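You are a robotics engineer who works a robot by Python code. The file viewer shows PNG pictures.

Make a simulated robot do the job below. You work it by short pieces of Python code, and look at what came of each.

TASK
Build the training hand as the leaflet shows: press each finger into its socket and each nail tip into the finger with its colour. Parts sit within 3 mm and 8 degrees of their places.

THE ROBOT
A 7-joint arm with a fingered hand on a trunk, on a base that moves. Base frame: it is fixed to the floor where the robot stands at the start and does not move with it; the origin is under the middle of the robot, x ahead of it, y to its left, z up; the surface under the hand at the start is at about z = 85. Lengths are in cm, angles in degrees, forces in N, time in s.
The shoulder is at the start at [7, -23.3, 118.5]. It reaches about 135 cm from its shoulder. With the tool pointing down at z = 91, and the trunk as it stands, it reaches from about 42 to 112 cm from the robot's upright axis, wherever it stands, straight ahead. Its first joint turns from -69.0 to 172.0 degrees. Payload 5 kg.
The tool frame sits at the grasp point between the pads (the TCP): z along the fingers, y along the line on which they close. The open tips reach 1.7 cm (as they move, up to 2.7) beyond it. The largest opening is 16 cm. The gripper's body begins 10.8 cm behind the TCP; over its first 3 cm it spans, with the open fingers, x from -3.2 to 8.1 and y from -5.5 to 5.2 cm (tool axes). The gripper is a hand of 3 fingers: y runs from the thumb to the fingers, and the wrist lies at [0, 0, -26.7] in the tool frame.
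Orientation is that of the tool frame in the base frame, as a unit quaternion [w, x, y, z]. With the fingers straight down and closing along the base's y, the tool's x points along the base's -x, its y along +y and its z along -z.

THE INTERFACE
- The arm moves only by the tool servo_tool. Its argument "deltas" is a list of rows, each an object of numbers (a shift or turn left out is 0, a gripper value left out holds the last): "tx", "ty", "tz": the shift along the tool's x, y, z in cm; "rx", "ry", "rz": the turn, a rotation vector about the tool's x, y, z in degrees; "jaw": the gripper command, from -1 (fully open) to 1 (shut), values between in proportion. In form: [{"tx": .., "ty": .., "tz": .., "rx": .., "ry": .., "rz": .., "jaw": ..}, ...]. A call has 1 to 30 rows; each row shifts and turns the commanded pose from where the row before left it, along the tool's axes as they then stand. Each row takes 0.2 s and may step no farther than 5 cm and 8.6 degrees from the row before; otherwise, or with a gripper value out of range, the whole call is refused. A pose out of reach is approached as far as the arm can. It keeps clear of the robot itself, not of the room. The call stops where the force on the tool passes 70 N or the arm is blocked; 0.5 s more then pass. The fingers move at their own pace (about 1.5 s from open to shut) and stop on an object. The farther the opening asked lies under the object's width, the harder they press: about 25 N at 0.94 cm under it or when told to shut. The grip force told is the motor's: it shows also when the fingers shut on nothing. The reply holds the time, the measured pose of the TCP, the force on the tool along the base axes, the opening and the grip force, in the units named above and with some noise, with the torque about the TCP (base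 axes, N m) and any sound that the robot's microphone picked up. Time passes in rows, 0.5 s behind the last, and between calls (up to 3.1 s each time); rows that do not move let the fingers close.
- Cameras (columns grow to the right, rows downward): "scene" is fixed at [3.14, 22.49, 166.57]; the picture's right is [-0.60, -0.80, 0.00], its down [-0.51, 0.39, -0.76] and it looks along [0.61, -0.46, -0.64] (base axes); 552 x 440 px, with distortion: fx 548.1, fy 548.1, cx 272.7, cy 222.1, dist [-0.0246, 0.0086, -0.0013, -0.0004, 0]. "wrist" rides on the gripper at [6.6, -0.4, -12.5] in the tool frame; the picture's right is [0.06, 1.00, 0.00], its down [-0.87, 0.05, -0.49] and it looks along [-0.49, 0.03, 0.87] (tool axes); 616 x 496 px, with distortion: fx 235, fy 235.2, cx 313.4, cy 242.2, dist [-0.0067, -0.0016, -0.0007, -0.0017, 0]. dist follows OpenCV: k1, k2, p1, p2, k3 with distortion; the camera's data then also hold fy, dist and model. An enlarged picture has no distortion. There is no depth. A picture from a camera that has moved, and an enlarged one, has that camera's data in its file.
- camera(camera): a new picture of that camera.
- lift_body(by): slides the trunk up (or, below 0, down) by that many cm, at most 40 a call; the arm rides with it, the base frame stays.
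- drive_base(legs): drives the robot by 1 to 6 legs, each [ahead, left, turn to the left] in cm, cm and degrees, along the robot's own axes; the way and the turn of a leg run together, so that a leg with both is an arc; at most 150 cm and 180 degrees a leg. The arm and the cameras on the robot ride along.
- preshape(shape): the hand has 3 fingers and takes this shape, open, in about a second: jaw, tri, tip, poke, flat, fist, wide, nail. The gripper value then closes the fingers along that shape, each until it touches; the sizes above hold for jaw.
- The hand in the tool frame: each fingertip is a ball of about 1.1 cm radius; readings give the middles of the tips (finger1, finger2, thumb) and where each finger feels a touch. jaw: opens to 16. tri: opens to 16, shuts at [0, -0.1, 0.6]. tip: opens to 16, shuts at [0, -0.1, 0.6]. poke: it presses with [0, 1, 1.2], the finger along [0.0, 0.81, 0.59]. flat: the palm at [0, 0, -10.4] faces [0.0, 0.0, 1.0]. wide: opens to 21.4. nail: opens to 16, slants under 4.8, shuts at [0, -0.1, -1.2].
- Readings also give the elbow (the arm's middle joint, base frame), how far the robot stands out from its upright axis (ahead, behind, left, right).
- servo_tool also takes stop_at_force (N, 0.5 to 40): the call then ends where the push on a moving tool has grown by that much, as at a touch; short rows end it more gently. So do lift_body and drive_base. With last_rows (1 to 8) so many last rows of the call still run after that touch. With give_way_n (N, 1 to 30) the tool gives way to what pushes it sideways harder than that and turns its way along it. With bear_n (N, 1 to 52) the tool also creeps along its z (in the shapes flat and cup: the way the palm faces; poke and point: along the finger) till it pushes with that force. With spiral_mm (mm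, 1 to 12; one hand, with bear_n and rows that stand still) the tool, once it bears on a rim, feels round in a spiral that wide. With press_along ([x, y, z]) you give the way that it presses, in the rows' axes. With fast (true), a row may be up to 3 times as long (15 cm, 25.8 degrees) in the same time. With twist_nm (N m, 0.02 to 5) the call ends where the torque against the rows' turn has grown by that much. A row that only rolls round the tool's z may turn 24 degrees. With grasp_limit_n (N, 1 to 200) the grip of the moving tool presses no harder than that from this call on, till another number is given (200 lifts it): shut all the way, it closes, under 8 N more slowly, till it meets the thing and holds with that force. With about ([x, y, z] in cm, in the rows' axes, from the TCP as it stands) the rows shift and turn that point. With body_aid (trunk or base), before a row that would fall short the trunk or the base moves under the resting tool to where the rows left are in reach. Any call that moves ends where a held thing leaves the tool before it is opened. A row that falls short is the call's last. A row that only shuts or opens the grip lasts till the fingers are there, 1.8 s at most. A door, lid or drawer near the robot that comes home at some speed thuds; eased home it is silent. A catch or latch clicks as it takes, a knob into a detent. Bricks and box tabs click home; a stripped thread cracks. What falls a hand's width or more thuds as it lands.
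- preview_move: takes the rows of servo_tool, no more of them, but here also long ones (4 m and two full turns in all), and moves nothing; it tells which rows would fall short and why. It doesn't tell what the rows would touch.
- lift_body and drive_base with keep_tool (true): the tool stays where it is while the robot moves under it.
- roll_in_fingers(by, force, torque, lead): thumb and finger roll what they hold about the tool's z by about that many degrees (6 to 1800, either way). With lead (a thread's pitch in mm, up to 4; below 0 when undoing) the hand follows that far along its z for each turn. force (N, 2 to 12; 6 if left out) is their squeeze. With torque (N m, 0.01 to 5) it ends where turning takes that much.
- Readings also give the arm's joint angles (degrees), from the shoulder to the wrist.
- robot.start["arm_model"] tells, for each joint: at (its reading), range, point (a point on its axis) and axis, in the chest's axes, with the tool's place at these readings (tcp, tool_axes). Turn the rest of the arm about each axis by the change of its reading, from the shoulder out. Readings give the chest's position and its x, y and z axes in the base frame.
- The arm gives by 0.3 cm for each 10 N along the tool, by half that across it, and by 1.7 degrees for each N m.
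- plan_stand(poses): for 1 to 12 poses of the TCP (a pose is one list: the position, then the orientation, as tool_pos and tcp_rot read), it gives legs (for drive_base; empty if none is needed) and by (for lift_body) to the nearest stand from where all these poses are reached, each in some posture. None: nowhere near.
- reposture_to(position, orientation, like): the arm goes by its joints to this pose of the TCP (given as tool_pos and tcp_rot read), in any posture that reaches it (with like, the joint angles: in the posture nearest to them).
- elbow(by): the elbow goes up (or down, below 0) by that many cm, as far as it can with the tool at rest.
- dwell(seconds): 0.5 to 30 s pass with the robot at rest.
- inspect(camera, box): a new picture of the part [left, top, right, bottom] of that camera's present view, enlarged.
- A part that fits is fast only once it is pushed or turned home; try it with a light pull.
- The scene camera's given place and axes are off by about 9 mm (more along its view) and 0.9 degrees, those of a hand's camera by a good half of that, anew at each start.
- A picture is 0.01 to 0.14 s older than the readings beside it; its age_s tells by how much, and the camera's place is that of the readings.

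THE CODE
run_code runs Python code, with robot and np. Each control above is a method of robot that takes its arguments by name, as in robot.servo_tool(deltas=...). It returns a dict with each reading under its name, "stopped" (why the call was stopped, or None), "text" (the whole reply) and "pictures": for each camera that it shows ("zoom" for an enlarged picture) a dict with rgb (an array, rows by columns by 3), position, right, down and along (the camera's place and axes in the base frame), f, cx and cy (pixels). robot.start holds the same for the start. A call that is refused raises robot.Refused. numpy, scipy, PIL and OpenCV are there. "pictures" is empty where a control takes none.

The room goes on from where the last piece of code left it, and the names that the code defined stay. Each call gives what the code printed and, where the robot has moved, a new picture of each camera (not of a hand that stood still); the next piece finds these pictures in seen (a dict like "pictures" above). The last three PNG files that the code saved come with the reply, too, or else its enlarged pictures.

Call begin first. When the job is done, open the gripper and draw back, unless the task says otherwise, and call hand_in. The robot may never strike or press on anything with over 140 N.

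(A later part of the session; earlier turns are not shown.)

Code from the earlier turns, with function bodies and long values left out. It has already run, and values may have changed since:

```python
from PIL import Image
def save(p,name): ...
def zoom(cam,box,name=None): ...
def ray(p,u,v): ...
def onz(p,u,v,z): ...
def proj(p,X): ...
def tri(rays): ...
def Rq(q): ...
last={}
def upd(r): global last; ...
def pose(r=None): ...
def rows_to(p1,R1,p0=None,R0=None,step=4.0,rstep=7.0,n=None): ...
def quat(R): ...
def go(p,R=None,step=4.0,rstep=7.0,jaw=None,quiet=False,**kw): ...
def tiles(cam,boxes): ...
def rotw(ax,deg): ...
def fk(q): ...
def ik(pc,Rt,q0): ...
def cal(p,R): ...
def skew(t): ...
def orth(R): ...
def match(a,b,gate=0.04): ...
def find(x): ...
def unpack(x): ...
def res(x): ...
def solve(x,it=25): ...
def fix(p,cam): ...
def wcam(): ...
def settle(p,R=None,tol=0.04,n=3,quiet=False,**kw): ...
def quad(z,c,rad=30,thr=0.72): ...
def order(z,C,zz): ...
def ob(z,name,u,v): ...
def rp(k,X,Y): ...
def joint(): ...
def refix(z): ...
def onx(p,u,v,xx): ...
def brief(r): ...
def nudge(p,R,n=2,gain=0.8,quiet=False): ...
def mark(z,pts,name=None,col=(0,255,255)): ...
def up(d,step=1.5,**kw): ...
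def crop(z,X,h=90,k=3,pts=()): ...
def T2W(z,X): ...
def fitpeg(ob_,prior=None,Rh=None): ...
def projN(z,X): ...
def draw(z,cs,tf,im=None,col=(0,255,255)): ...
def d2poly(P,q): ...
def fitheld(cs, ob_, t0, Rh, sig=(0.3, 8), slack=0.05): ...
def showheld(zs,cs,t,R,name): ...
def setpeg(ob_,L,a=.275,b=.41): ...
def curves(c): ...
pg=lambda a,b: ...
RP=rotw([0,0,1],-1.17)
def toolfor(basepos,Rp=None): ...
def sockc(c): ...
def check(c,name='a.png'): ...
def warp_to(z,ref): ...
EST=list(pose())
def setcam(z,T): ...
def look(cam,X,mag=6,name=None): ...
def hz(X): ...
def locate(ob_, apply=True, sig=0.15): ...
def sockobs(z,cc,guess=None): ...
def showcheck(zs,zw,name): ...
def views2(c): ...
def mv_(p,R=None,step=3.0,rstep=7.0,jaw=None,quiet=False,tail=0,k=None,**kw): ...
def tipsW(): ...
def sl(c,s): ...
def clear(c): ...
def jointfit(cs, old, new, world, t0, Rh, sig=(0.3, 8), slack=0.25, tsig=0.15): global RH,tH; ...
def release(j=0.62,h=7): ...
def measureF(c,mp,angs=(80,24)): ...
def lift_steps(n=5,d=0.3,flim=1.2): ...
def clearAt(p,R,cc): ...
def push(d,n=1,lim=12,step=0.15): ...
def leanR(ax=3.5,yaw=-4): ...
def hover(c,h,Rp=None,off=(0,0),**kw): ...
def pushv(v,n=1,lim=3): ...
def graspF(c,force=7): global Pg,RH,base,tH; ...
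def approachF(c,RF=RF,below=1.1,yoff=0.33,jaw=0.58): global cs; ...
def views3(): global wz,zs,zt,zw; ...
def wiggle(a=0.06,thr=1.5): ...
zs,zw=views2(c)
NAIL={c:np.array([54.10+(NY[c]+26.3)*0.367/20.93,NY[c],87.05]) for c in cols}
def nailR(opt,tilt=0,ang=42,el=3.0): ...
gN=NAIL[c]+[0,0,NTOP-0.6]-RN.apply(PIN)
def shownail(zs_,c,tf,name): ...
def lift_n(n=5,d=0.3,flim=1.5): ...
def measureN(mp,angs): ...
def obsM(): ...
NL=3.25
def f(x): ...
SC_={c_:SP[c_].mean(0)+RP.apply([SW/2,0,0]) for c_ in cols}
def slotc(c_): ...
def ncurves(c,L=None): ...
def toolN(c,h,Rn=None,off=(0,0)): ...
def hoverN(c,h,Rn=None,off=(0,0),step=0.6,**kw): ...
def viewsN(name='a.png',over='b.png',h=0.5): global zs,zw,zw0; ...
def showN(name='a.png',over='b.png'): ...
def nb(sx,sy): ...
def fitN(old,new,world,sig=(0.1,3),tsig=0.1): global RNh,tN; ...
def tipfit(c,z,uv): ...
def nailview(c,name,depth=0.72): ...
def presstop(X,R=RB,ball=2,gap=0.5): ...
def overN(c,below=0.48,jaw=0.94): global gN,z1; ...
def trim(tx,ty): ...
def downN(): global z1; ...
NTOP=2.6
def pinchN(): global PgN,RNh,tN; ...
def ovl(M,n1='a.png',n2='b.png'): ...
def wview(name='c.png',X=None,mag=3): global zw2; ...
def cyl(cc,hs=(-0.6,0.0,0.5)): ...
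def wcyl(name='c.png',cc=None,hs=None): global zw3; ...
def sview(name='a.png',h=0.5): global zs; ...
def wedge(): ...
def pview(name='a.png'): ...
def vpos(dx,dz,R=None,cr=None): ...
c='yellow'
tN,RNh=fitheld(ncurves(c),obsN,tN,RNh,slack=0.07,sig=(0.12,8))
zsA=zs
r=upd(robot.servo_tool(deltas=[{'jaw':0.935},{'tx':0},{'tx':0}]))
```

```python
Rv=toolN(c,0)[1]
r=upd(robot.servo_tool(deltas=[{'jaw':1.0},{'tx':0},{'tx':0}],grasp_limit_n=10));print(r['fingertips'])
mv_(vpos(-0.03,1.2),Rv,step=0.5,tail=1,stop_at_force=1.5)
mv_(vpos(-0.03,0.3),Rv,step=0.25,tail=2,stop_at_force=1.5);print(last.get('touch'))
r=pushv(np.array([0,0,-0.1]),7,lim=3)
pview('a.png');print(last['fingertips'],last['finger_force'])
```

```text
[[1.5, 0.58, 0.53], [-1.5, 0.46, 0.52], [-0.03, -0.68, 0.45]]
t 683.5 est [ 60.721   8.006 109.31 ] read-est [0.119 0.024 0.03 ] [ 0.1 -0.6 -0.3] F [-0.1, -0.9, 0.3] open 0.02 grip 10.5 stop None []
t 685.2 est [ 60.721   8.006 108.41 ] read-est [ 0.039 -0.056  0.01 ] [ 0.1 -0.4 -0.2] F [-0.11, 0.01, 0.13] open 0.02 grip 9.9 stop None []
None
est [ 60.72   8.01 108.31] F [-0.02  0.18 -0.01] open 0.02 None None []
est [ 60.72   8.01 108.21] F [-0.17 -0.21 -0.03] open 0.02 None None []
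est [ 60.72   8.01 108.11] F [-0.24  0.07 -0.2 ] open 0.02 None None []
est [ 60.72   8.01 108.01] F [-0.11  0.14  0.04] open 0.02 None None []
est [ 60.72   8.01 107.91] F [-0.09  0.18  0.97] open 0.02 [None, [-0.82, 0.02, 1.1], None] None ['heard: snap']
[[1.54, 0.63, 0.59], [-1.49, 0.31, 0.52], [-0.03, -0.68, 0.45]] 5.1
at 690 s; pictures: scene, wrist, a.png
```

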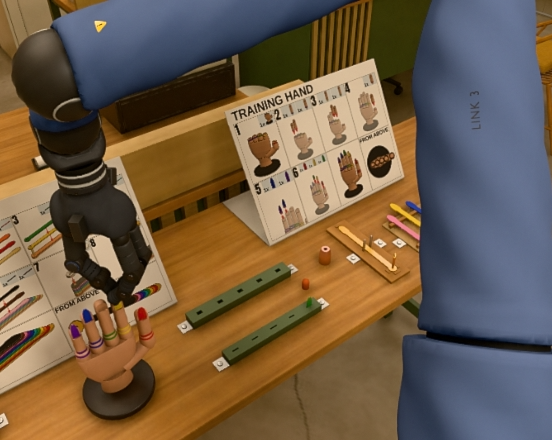

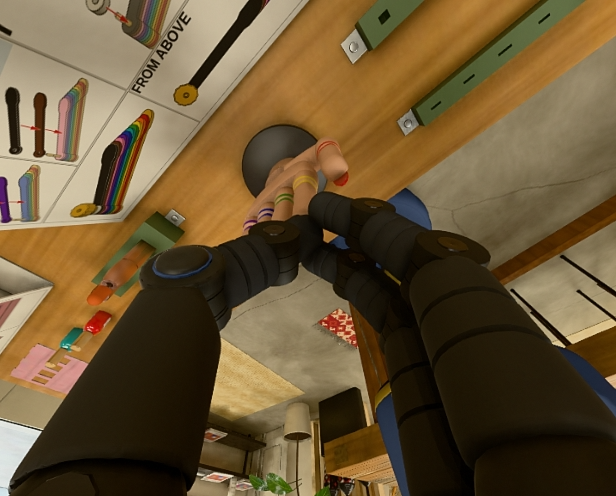

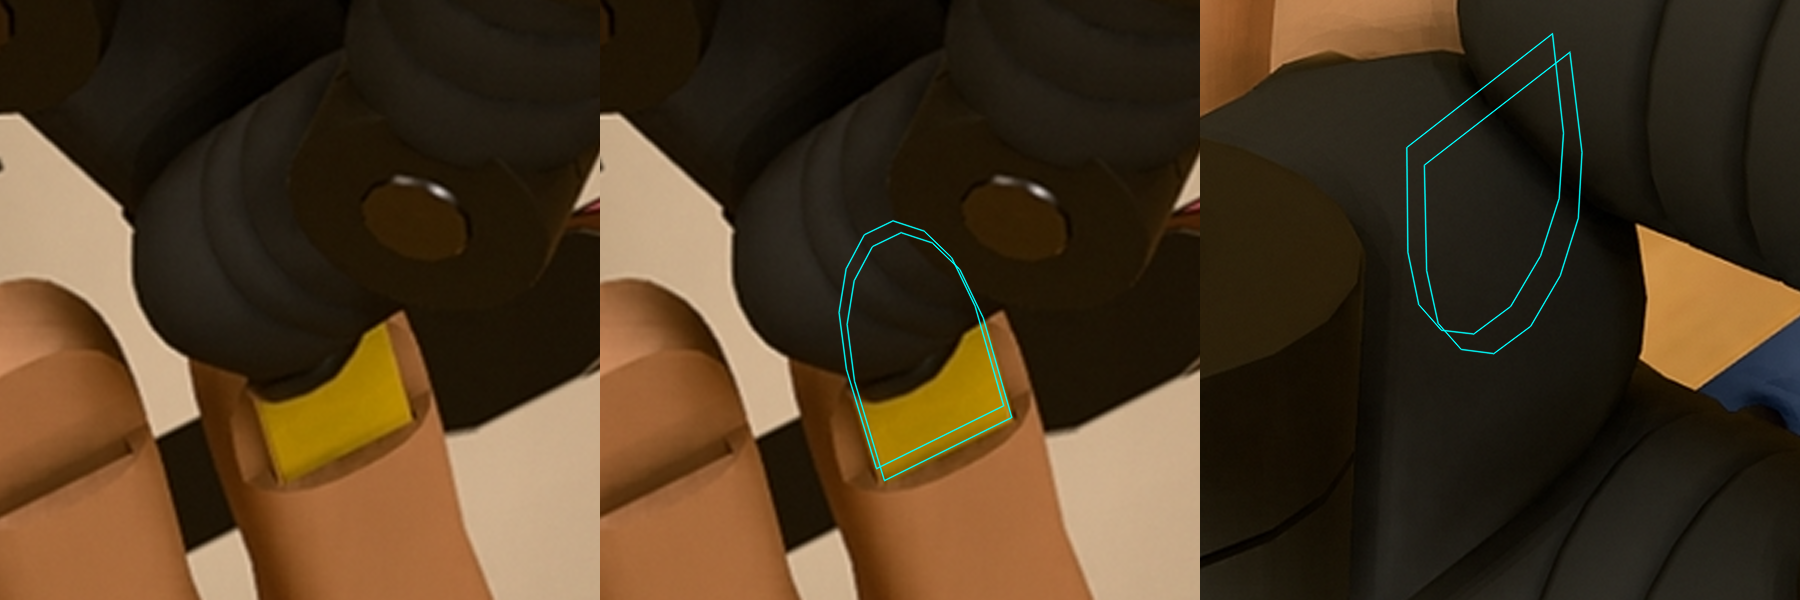

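```python
r=pushv(np.array([0,0,-0.06]),1,lim=3)
r=upd(robot.servo_tool(deltas=[{'jaw':0.92,'tz':-0.15},{'tx':0},{'tx':0}]));print(r['opening'],r.get('touch'),r['mean force']);EST[0]=EST[0]+EST[1].apply([0,0,-0.15])
mv_(EST[0]+[0,0,1.5],step=0.5,stop_at_force=2);mv_(EST[0]+[0,0,4],step=1,stop_at_force=2)
z=nailview(c,'b.png',depth=0.63)
c='green'
RN,PIN=nailR(2,18);PIN=np.array([-0.76,-0.02,0.47])
b=np.array([[1.5,0.62,0.52],[-1.5,0.7,0.55],[0,-0.72,0.45]])
print('rack',(NAIL[c]+[0,0,NTOP-0.48]+RN.apply(b-PIN)).round(2).tolist())
print('slot',(SC_[c]+[0,0,NL-0.48-0.35]+RN.apply(b-PIN)).round(2).tolist())
mv_([59,2,114],step=2)
overN(c,below=0.5,jaw=0.94)
```

```text
est [ 60.72   8.01 107.85] F [-0.25  0.06  1.98] open 0.02 [None, [-0.84, -0.12, 1.15], None] None []
0.69 None [-0.27, 0.05, 0.0]
t 692.4 est [ 60.731   8.004 109.5  ] read-est [ 0.109 -0.014  0.06 ] [ 0. -0.  0.] F [-0.2, -0.7, 0.2] open 0.72 grip 0.0 stop None []
t 694.6 est [ 60.713   7.994 113.521] read-est [-0.043 -0.024  0.049] [0.  0.1 0. ] F [-0.5, -0.3, 0.6] open 0.72 grip 0.0 stop None []
rack [[55.13, -26.24, 89.72], [53.11, -24.1, 89.12], [55.16, -24.3, 89.17]]
slot [[61.19, 8.78, 108.6], [59.17, 10.92, 108.0], [61.22, 10.72, 108.05]]
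t 695.8 est [ 59.055   1.98  114.035] read-est [ 0.055 -0.02   0.035] [ 0.2  0.1 -0.1] F [0.2, -0.1, -0.4] open 0.72 grip 0.2 stop None []
t 697.0 est [ 56.995  -6.005 113.05 ] read-est [-0.005 -0.005  0.05 ] [-0.1  0.3  0.3] F [0.1, 0.1, -0.1] open 1.65 grip 0.0 stop None []
t 699.8 est [ 54.633 -24.572  98.795] read-est [-0.013  0.032  0.045] [-0.1  0.4  0.2] F [0.0, 0.2, 0.6] open 1.65 grip 0.0 stop None []
t 701.7 est [ 54.678 -24.712  91.95 ] read-est [ 0.032 -0.108 -0.   ] [ 0.1 -0.3 -0. ] F [0.32, 0.07, -0.16] open 0.43 grip 0.0 stop None []
[[1.47, 1.32, 0.63], [-1.48, 1.25, 0.64], [0.03, -1.33, 0.47]] [-5.8, 127.7, -15.2, 129.5, -67.9, 11.2, -67.2]
at 702 s; pictures: scene, wrist, b.png, a.png
```

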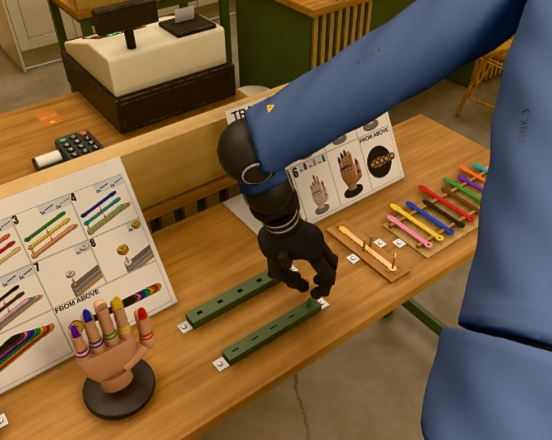

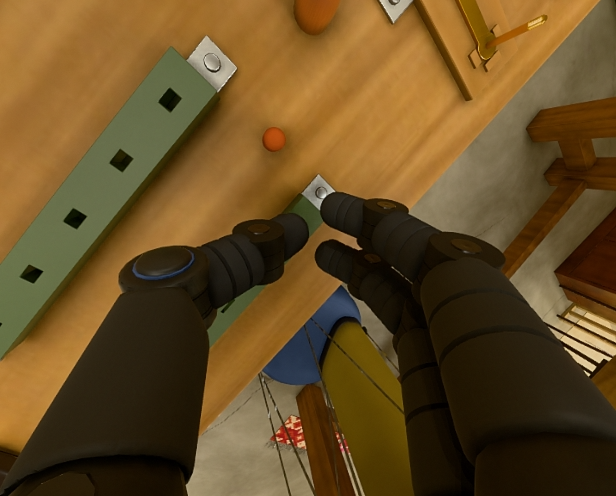

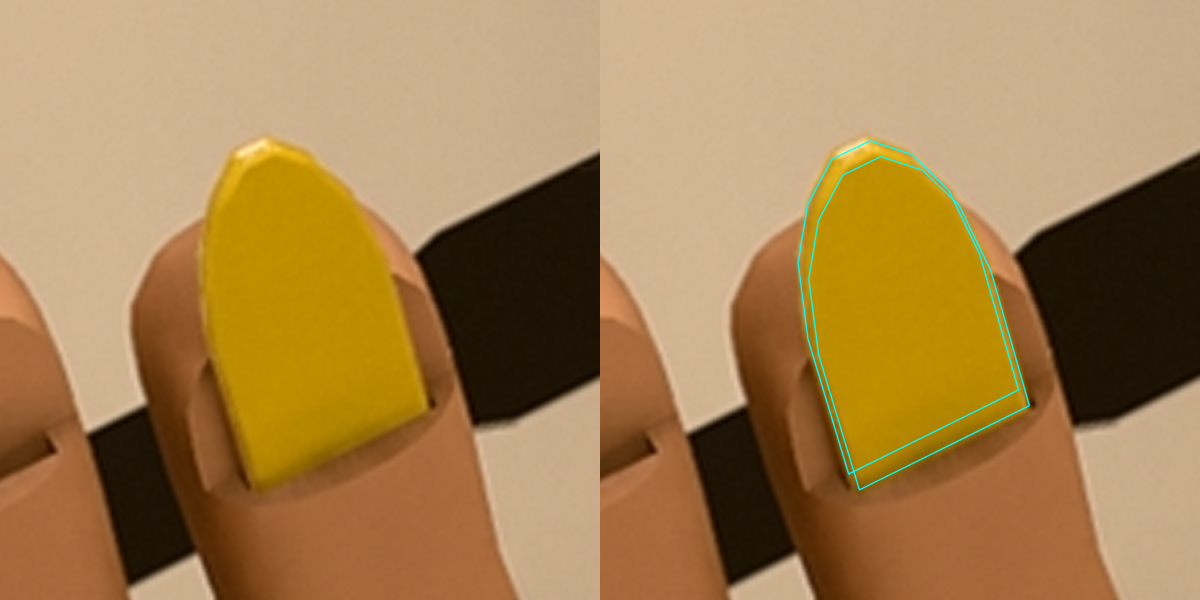

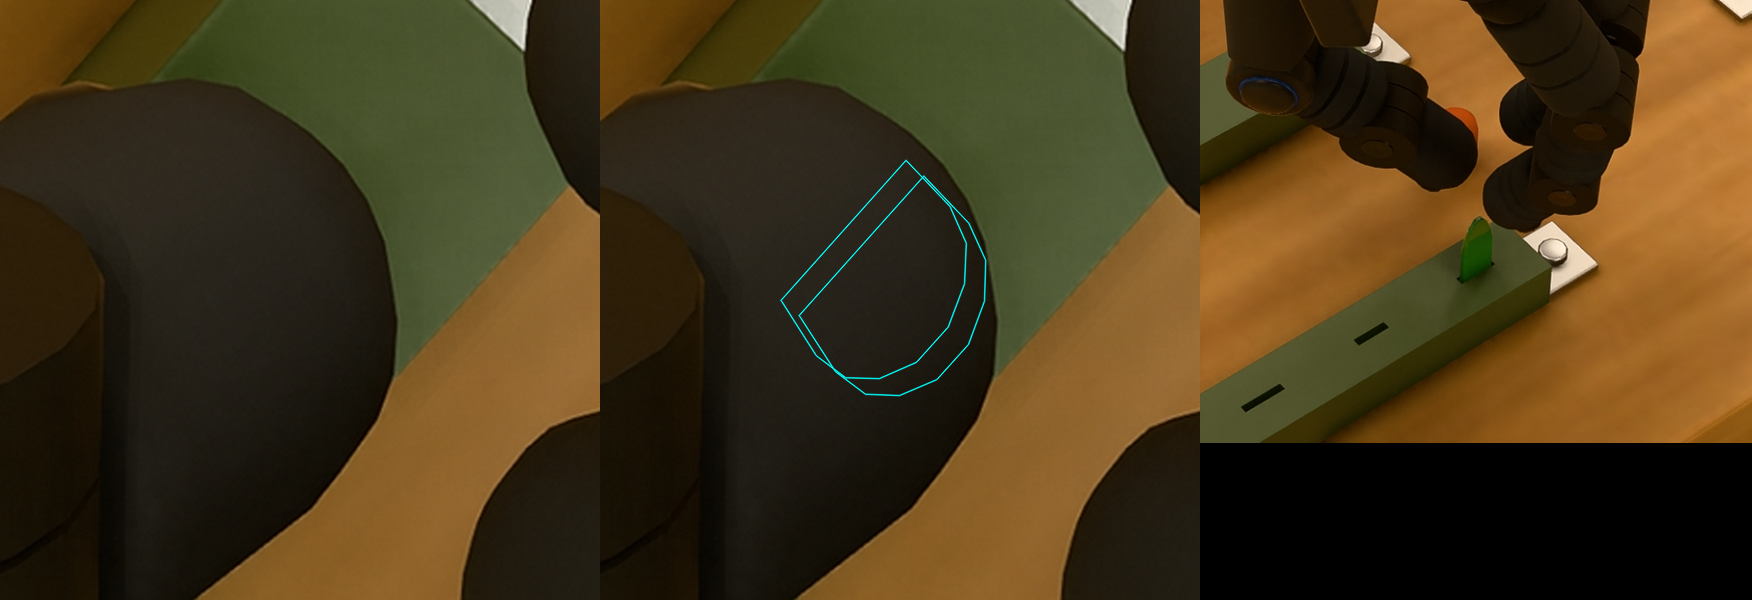

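```python
trim(0.02,0.05)
mv_(gN+[0,0,0.9],RN,step=0.3,tail=2,k=0,stop_at_force=1.5)
z1=look('wrist',NAIL[c]+[0,0,1.8],6);z1=crop(z1,NAIL[c]+[0,0,1.5],150,2)
im=draw(z1,ncurves(c,NTOP),lambda C:NAIL[c]+[0,0,NTOP]+RP.apply(C))
Image.fromarray(np.hstack([z1['rgb'],im])).save('a.png')
```

```text
t 703.3 est [ 54.646 -24.603  90.65 ] read-est [-0.006 -0.117  0.05 ] [ 0.1 -0.3 -0.1] F [-0.33, 0.11, -0.04] open 0.43 grip 0.0 stop None []
at 703 s; pictures: scene, wrist, a.png
```

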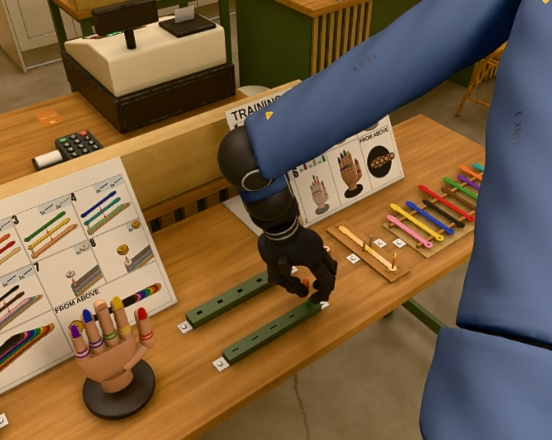

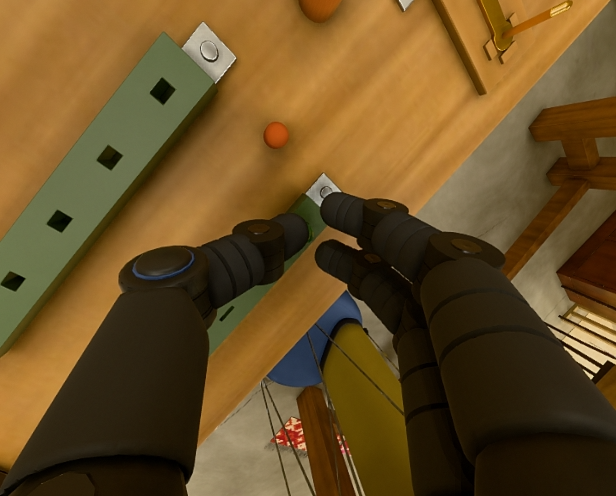

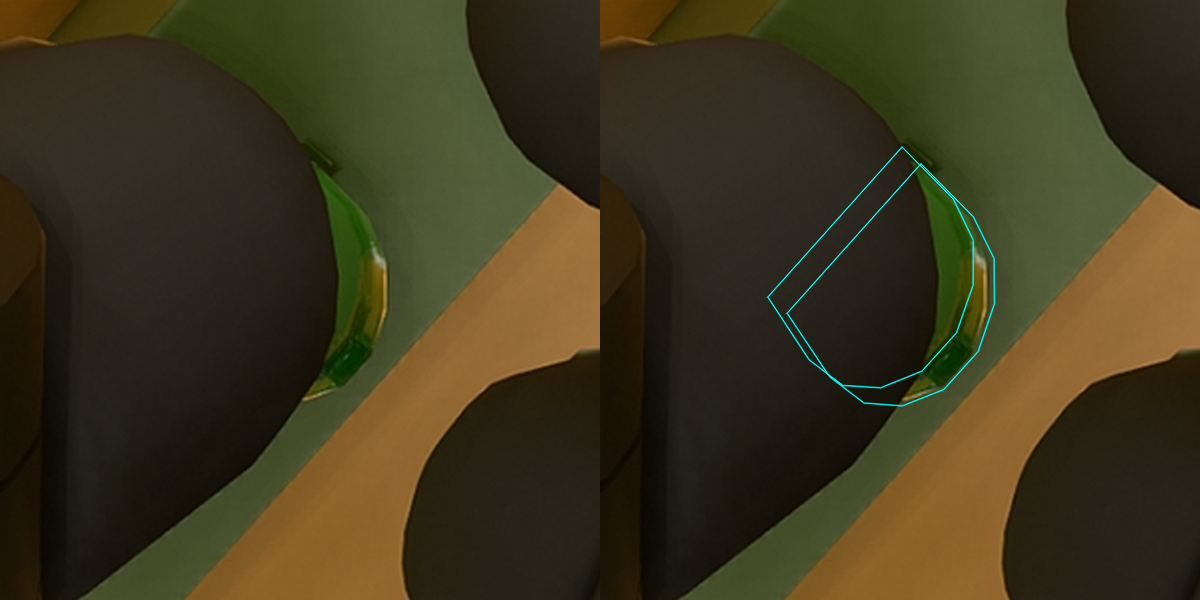

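```python
trim(0.01,-0.015)
mv_(gN,RN,step=0.3,tail=3,stop_at_force=1.5);print(last['fingertips'],last.get('touch'))
z1=look('wrist',NAIL[c]+[0,0,1.8],6);z1=crop(z1,NAIL[c]+[0,0,1.5],150,2)
im=draw(z1,ncurves(c,NTOP),lambda C:NAIL[c]+[0,0,NTOP]+RP.apply(C))
Image.fromarray(np.hstack([z1['rgb'],im])).save('a.png')
```

```text
t 704.9 est [ 54.646 -24.603  89.75 ] read-est [-0.066  0.013  0.07 ] [ 0.1 -0.3 -0. ] F [-0.26, 0.03, -0.12] open 0.43 grip 0.0 stop None []
[[1.47, 1.32, 0.63], [-1.48, 1.25, 0.64], [0.03, -1.33, 0.47]] None
at 705 s; pictures: scene, wrist, a.png
```

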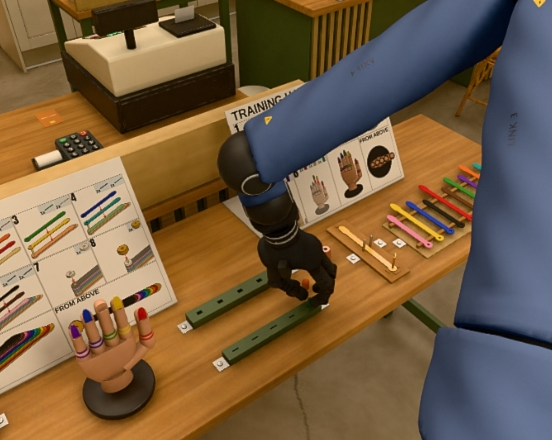

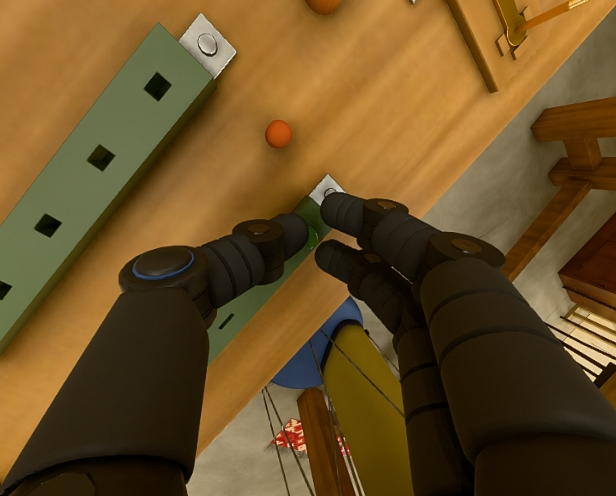

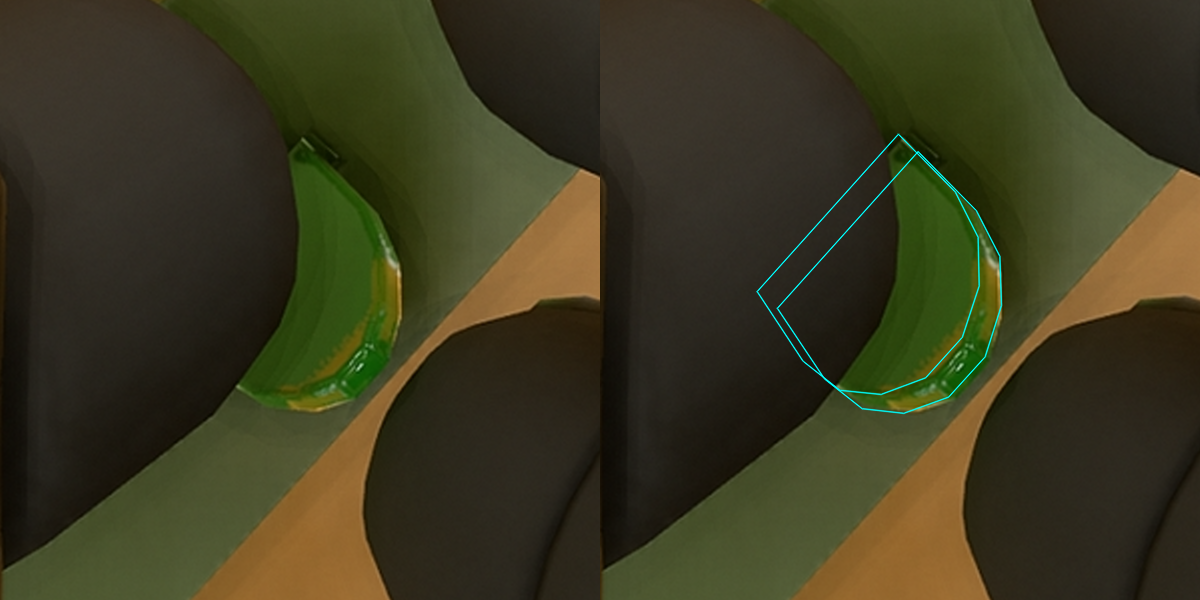

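```python
EST[0]=EST[0]+[0,0,0.05];mv_(gN,RN,tail=2)
ok=pinchN();print(ok)
if ok:
    mv_(EST[0]+[0,0,3],step=0.8); print(last.get('touch'))
    z=look('scene',NAIL[c]+[0,0,2.5],6);Image.fromarray(z['rgb']).save('c.png')
    if last.get('touch'):
        mv_([55.5,-20,100],step=2);mv_([57,-4,106],step=2); print(last.get('touch'))
        M=measureN([58,-3,109],(70,40,0)); print(last.get('touch'))
```

```text
t 705.6 est [ 54.646 -24.603  89.75 ] read-est [ 0.004 -0.097 -0.12 ] [-0.2  0.1 -0.1] F [-0.38, -0.43, -0.09] open 0.43 grip 0.0 stop None []
0.0 5.0 [[1.57, 0.54, 0.58], [-1.48, 0.76, 0.56], [-0.04, -0.77, 0.44]] [None, [-0.87, 0.08, 0.6], [-0.21, -0.13, 0.55]] [0.03, 0.08, 0.07]
89.97 [-0.03 -0.05 -0.05] 0.0 4.9 [None, [-0.89, 0.05, 0.6], [-0.11, 0.03, 0.53]] None
90.19 [-0.36 -0.56 -0.63] 0.0 4.3 [None, [-0.89, 0.09, 0.54], [-0.24, 0.03, 0.55]] None
90.49 [0.22 0.08 0.02] 0.0 5.3 [None, [-0.91, 0.16, 0.46], [-0.17, -0.04, 0.51]] None
90.79 [-0.07  0.14  0.25] 0.0 5.4 [None, [-0.92, 0.05, 0.53], [-0.23, -0.07, 0.44]] None
True
t 711.7 est [ 54.629 -24.605  93.808] read-est [-0.039 -0.005  0.042] [0.1 0.1 0.1] F [0.6, -0.2, -0.6] open 0.0 grip 5.1 stop None []
[None, [-0.88, 0.05, 0.43], [-0.13, -0.04, 0.56]]
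t 713.0 est [ 55.52  -20.065  99.985] read-est [ 0.02  -0.065 -0.015] [-0.2  0.1  0.1] F [-0.3, -0.3, 0.1] open 0.0 grip 5.1 stop None []
t 715.2 est [ 57.005  -4.065 105.965] read-est [ 0.005 -0.065 -0.035] [-0.2  0.  -0. ] F [-0.4, 0.3, -0.5] open 0.0 grip 4.5 stop None []
[None, [-0.83, 0.11, 0.47], [-0.25, -0.08, 0.49]]
t 718.9 est [ 58.561  -2.628 109.635] read-est [-0.011  0.038  0.035] [ 0.2  0.3 -0.1] F [-0.1, -0.09, 0.33] open 0.0 grip 5.3 stop None []
t 721.0 est [ 58.686  -3.029 109.6  ] read-est [ 0.024 -0.031 -0.   ] [-0.   0.   0.5] F [-0.35, 0.36, -0.14] open 0.0 grip 4.7 stop None []
t 723.4 est [ 58.48   -3.417 109.675] read-est [-0.03   0.007  0.075] [ 0.3  0.  -0.2] F [0.14, -0.13, -0.25] open 0.0 grip 5.3 stop None []
[None, [-0.91, 0.07, 0.56], [-0.36, -0.08, 0.48]]
[None, [-0.91, 0.07, 0.56], [-0.36, -0.08, 0.48]]
at 723 s; pictures: scene, wrist, c.png, a.png, b.png
```

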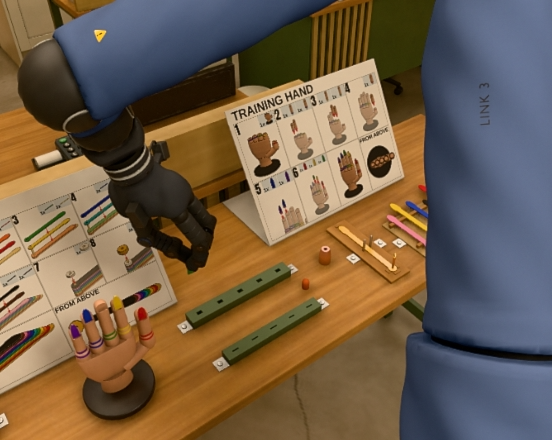

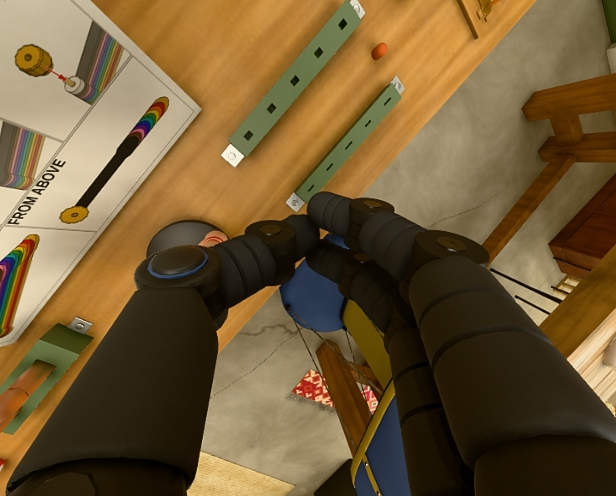

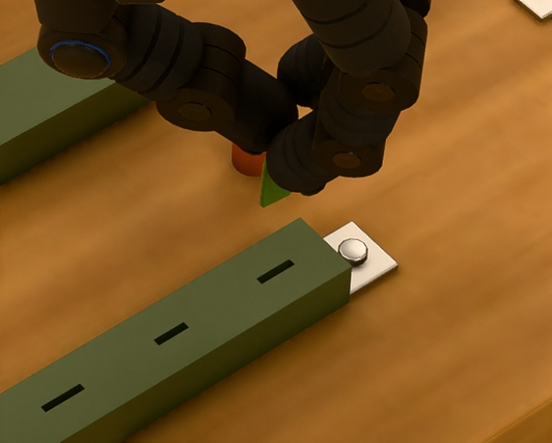

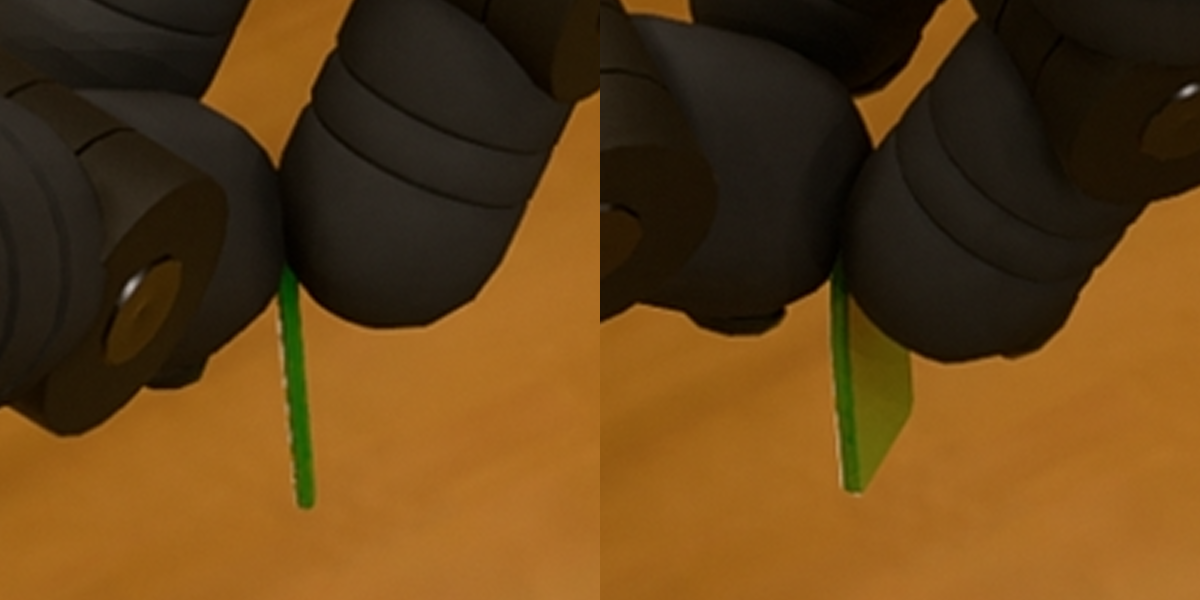

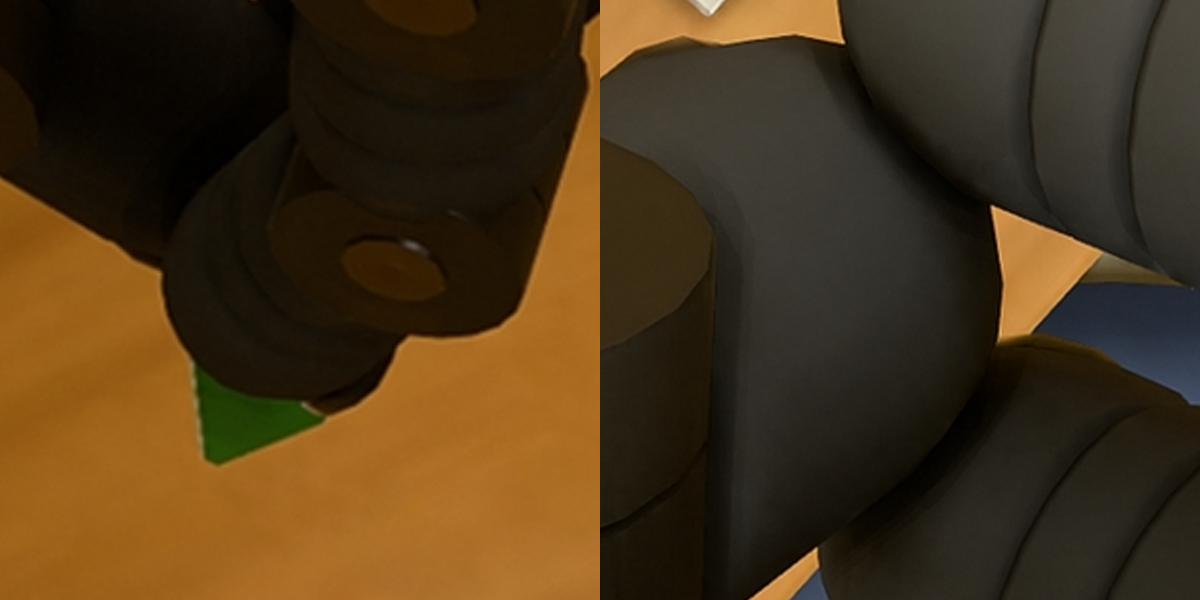

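```python
obsN=[(M[0],nb(-1,1),[(311,507)]),(M[0],nb(1,1),[(297,508)]),(M[0],'f',[(315,495),(305,375),(297,280)]),(M[0],'b',[(293,495),(282,380),(276,297)]),
(M[1],nb(-1,1),[(259,496)]),(M[1],nb(1,1),[(244,492)]),(M[1],nb(-1,-1),[(309,417)]),(M[1],'b',[(239,480),(231,375),(230,280)]),(M[1],'f',[(313,400),(310,352)]),
(M[2],nb(-1,1),[(218,464)]),(M[2],nb(-1,-1),[(324,421)]),(M[2],'b',[(202,452),(190,362)])]
tN0,RNh0=tN.copy(),RNh
tN,RNh=fitheld(ncurves(c),obsN,tN,RNh,slack=0.07,sig=(0.12,8))
ovl(M)
p,R=toolN(c,0);print(p,np.degrees((R*RN.inv()).as_rotvec()))
for b in [[1.5,0.56,0.55],[-1.5,0.72,0.55],[0,-0.77,0.43]]: print(p+R.apply(b))
print(R.as_matrix())
```

```text
shift [0.07  0.072 0.069] rot(piece axes) [ 2.  -3.  -3.3] sd [0.07 0.05 0.09 1.22 0.45 1.02] rms mm 0.17 slack [ 0.02  0.02  0.01  0.02 -0.    0.01 -0.04 -0.01 -0.04]
{(-1, 1): [315.0, 508.0], (-1, -1): [301.0, 422.0], (1, 1): [301.0, 509.0], (1, -1): [287.0, 424.0]}
{(-1, 1): [259.0, 500.0], (-1, -1): [310.0, 415.0], (1, 1): [246.0, 496.0], (1, -1): [297.0, 412.0]}
{(-1, 1): [209.0, 460.0], (-1, -1): [324.0, 413.0], (1, 1): [203.0, 451.0], (1, -1): [318.0, 404.0]}
{(-1, 1): [103.0, 284.0], (-1, -1): [233.0, 151.0], (1, 1): [90.0, 271.0], (1, -1): [219.0, 138.0]}
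[ 60.743  10.569 108.995] [-2.033  3.036  3.289]
[ 61.356   8.992 108.93 ]
[ 59.131  10.946 108.422]
[ 61.247  10.914 108.358]
[[ 0.704 -0.704 -0.09 ]
 [-0.685 -0.641 -0.345]
 [ 0.185  0.305 -0.934]]
at 723 s; pictures: a.png, b.png
```

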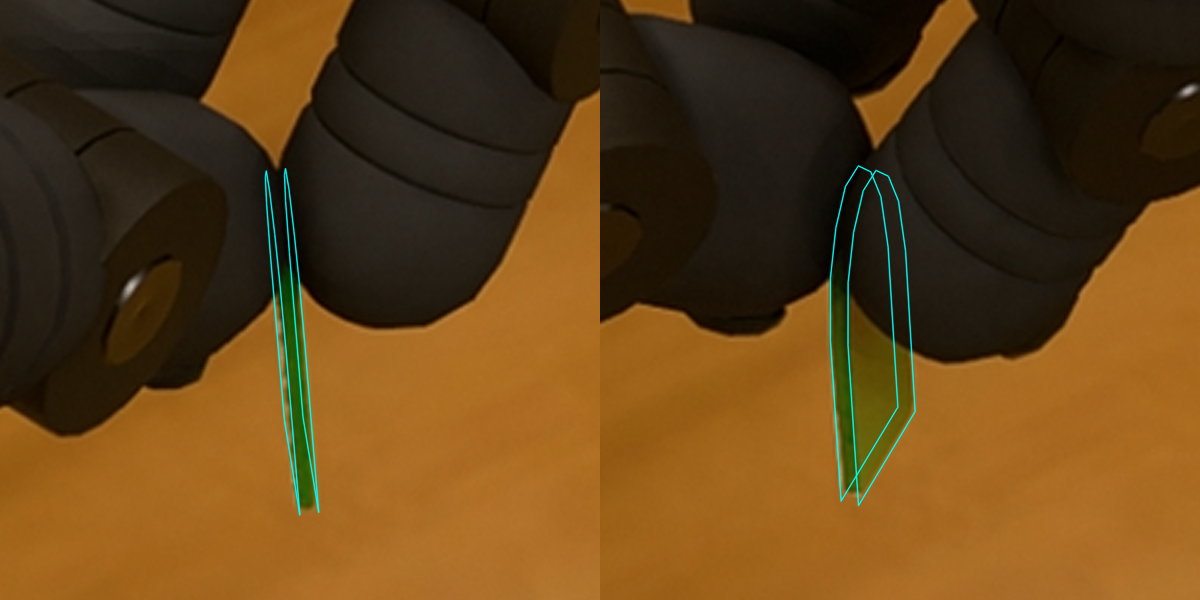

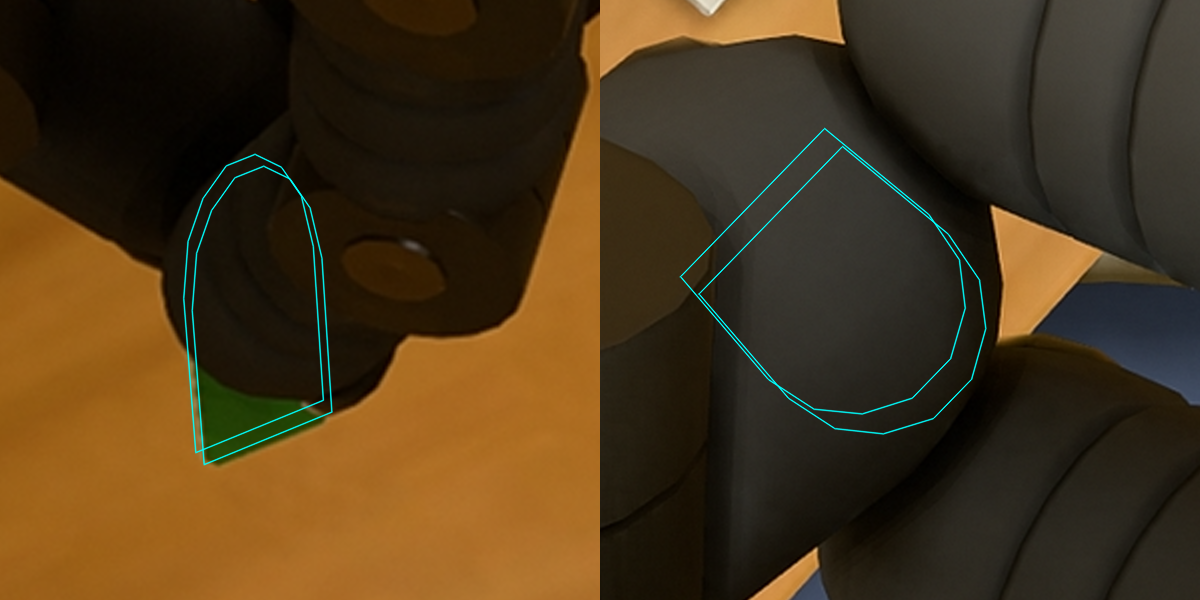

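```python
p,R=toolN(c,6,off=(-0.2,0));mv_([59.5,-1,p[2]],R,step=2);mv_(p,R,step=2)
hoverN(c,3.6,off=(-0.2,0),step=1.0,stop_at_force=2)
hoverN(c,1.8,off=(-0.2,0),stop_at_force=2)
sview(h=1.0);wcyl();print(last['joint angles'])
```

```text
t 724.5 est [ 59.494  -1.03  114.969] read-est [-0.014 -0.07  -0.059] [0.1 0.1 0.3] F [0.4, -0.1, 0.0] open 0.0 grip 5.2 stop None []
t 725.8 est [ 59.92   4.65 114.91] read-est [0. 0. 0.] [ 0.4 -0.2  0.3] F [0.4, 0.3, 0.6] open 0.0 grip 4.6 stop None []
t 728.4 est [ 60.07   7.98 113.31] read-est [0. 0. 0.] [ 1.3 -0.7 -0.2] F [-0.2, 0.2, 0.0] open 0.0 grip 5.3 stop None []
t 729.9 est [ 60.61   9.78 111.4 ] read-est [0. 0. 0.] [ 1.  -0.7  0.3] F [-0.6, -0.6, 0.3] open 0.0 grip 5.2 stop None []
nail bottom - slot [-0.093 -0.732  2.404] [ 1.  -0.7  0.3] [None, [-0.89, 0.1, 0.5], [-0.32, -0.09, 0.55]]
{(-1, 1): [343.0, 124.0], (-1, -1): [600.0, 3.0]} [[276.0, 610.0], [571.0, 464.0]]
[-29.6, 147.1, 36.1, 115.0, -83.3, 40.7, -56.0]
at 730 s; pictures: scene, wrist, a.png, c.png
```

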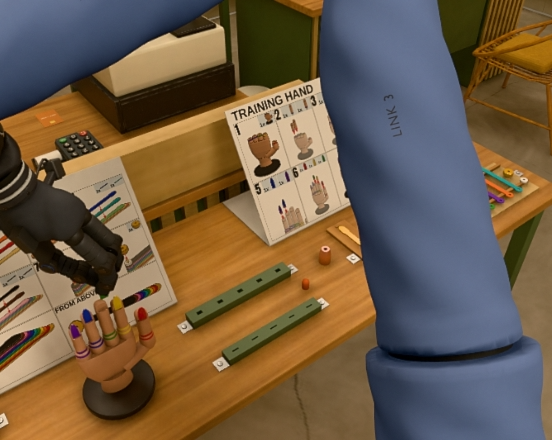

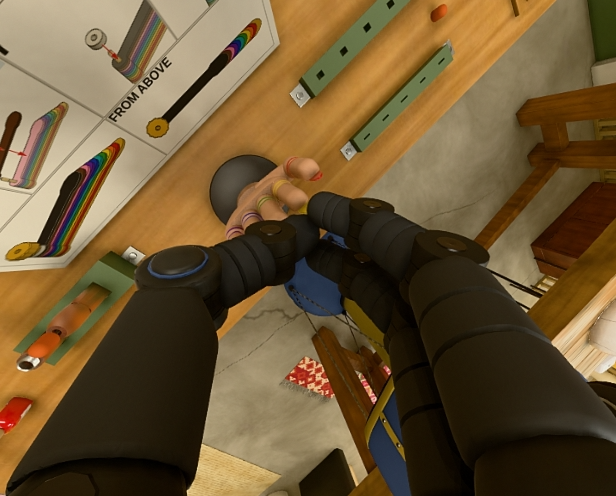

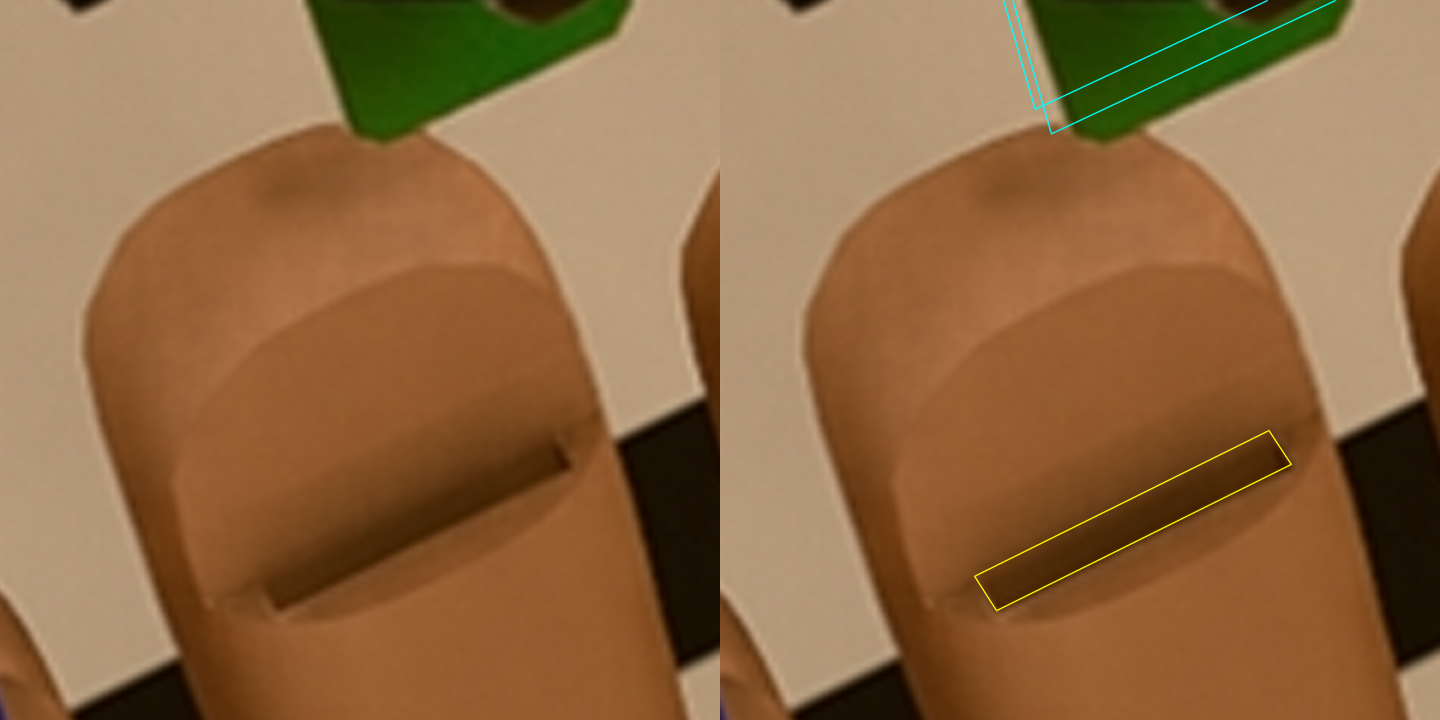

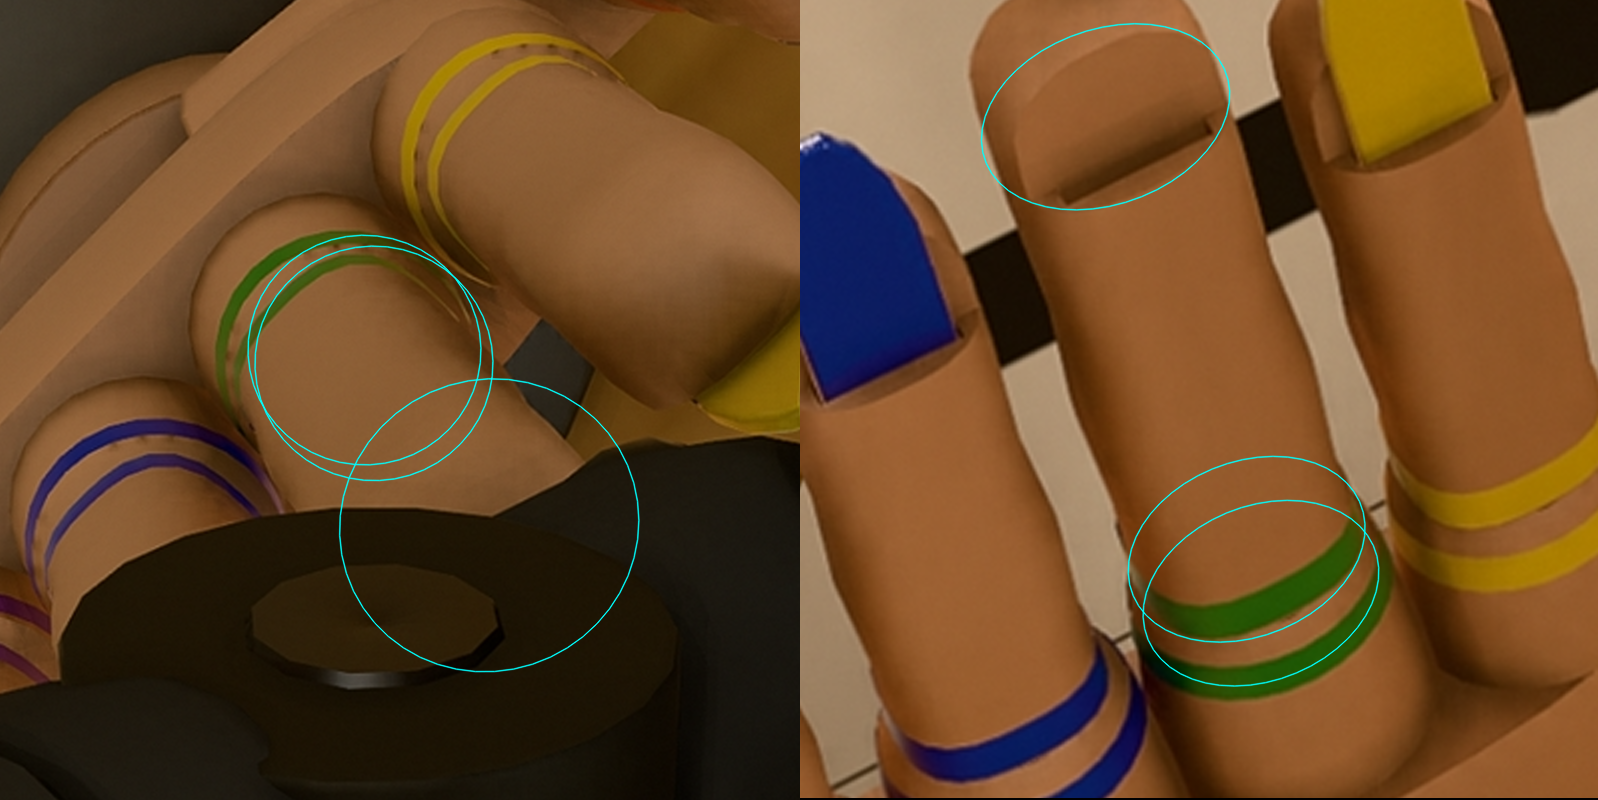

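```python
print(last['text'])
pm,Rm=pose()
p,R=toolN(c,-0.5);p2,_=toolN(c,4)
q=R.as_quat();Q=[q[3],q[0],q[1],q[2]]
rows=rows_to(p2,R,pm,Rm,step=1,rstep=3)+rows_to(p,R,p2,R,step=1,rstep=3)
print(robot.preview_move(deltas=rows)['text'])
print(robot.plan_stand(poses=[list(map(float,p))+list(map(float,Q)),list(map(float,p2+[0,3,2]))+list(map(float,Q))])['text'])
```

```text
t: 729.9
tool_pos: [60.61, 9.78, 111.4]
tcp_rot: [0.169, 0.908, -0.383, 0.029]
ft_force: [-0.6, -0.6, 0.3]
wrist_torque: [-0.04, -0.01, -0.04]
opening: 0.0
finger_force: 5.2
shape: tip
fingertips: [[1.57, 0.54, 0.58], [-1.49, 0.58, 0.6], [-0.04, -0.77, 0.44]]
touch: [-, [-0.89, 0.1, 0.5], [-0.32, -0.09, 0.55]]
joint angles: [-29.6, 147.1, 36.1, 115.0, -83.3, 40.7, -56.0]
elbow: [42.33, -14.52, 159.02]
out of reach, approached as far as the arm can: row 6 (row 6: joint 2, 5 at its end (1 is at the shoulder); short by 0.5 cm and 1.0 degrees)
joints allow a turn about the tool's z of: [220.0, -110.0]
trunk travel left (down, up): [-57.6, 36.4]
robot x, y, heading: [-9.99, 18.07, 25.2]
stands out: [72.2, 28.0, 28.0, 62.3]
chest position: [-9.42, 17.74, 118.54]
chest axes: [[0.9051, 0.4251, -0.0038], [-0.4251, 0.9051, 0.0039], [0.005, -0.0019, 1.0]]
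would fall short: row 1, 2 (row 1: joint 2, 5 at its end (1 is at the shoulder); short by 0.6 cm and 1.0 degrees; another posture of the arm reaches the last pose; with body_aid the robot looks for a place from which the rows are in reach)
fingertips at the last pose, as now bent (base frame): [[61.1, 8.9, 108.4], [59.0, 11.0, 107.8], [61.1, 10.9, 107.9]]
legs: []
by: 0.0
at 730 s; pictures: scene, wrist
```

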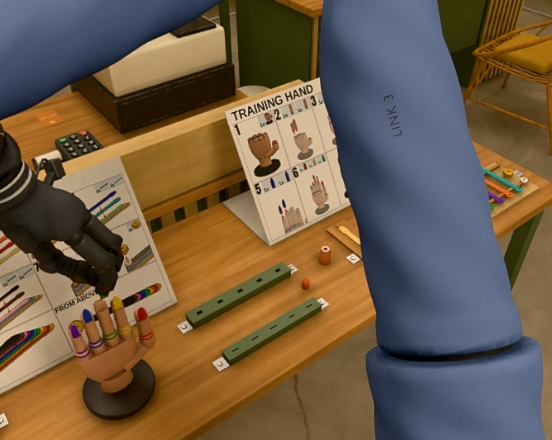

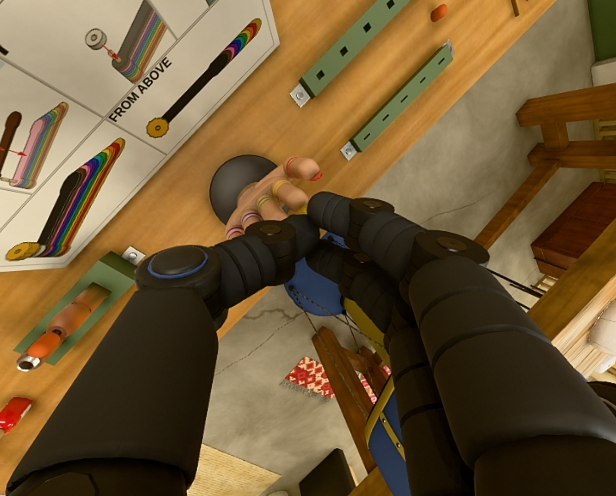

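```python
r=upd(robot.lift_body(by=7));r=upd(robot.servo_tool(deltas=[{'tx':0}]*3));EST[:]=list(pose());print(EST[0],r['joint angles'],r.get('touch'))
pm,Rm=EST
p,R=toolN(c,-0.5);p2,_=toolN(c,4,off=(-0.2,0))
pa=np.array([pm[0],pm[1],p2[2]+1])
rows=rows_to(pa,Rm,pm,Rm,step=1,rstep=3)+rows_to(p2,R,pa,Rm,step=1,rstep=3)+rows_to(p,R,p2,R,step=1,rstep=3)
print(robot.preview_move(deltas=rows)['text'])
```

```text
[ 60.42   9.81 118.53] [-29.9, 146.7, 36.7, 115.1, -83.8, 40.4, -55.9] [None, [-0.9, 0.08, 0.45], [-0.27, -0.04, 0.55]]
every row is in reach
fingertips at the last pose, as now bent (base frame): [[61.3, 8.9, 108.2], [59.2, 10.9, 107.7], [61.3, 10.9, 107.7]]
at 732 s; pictures: scene, wrist
```

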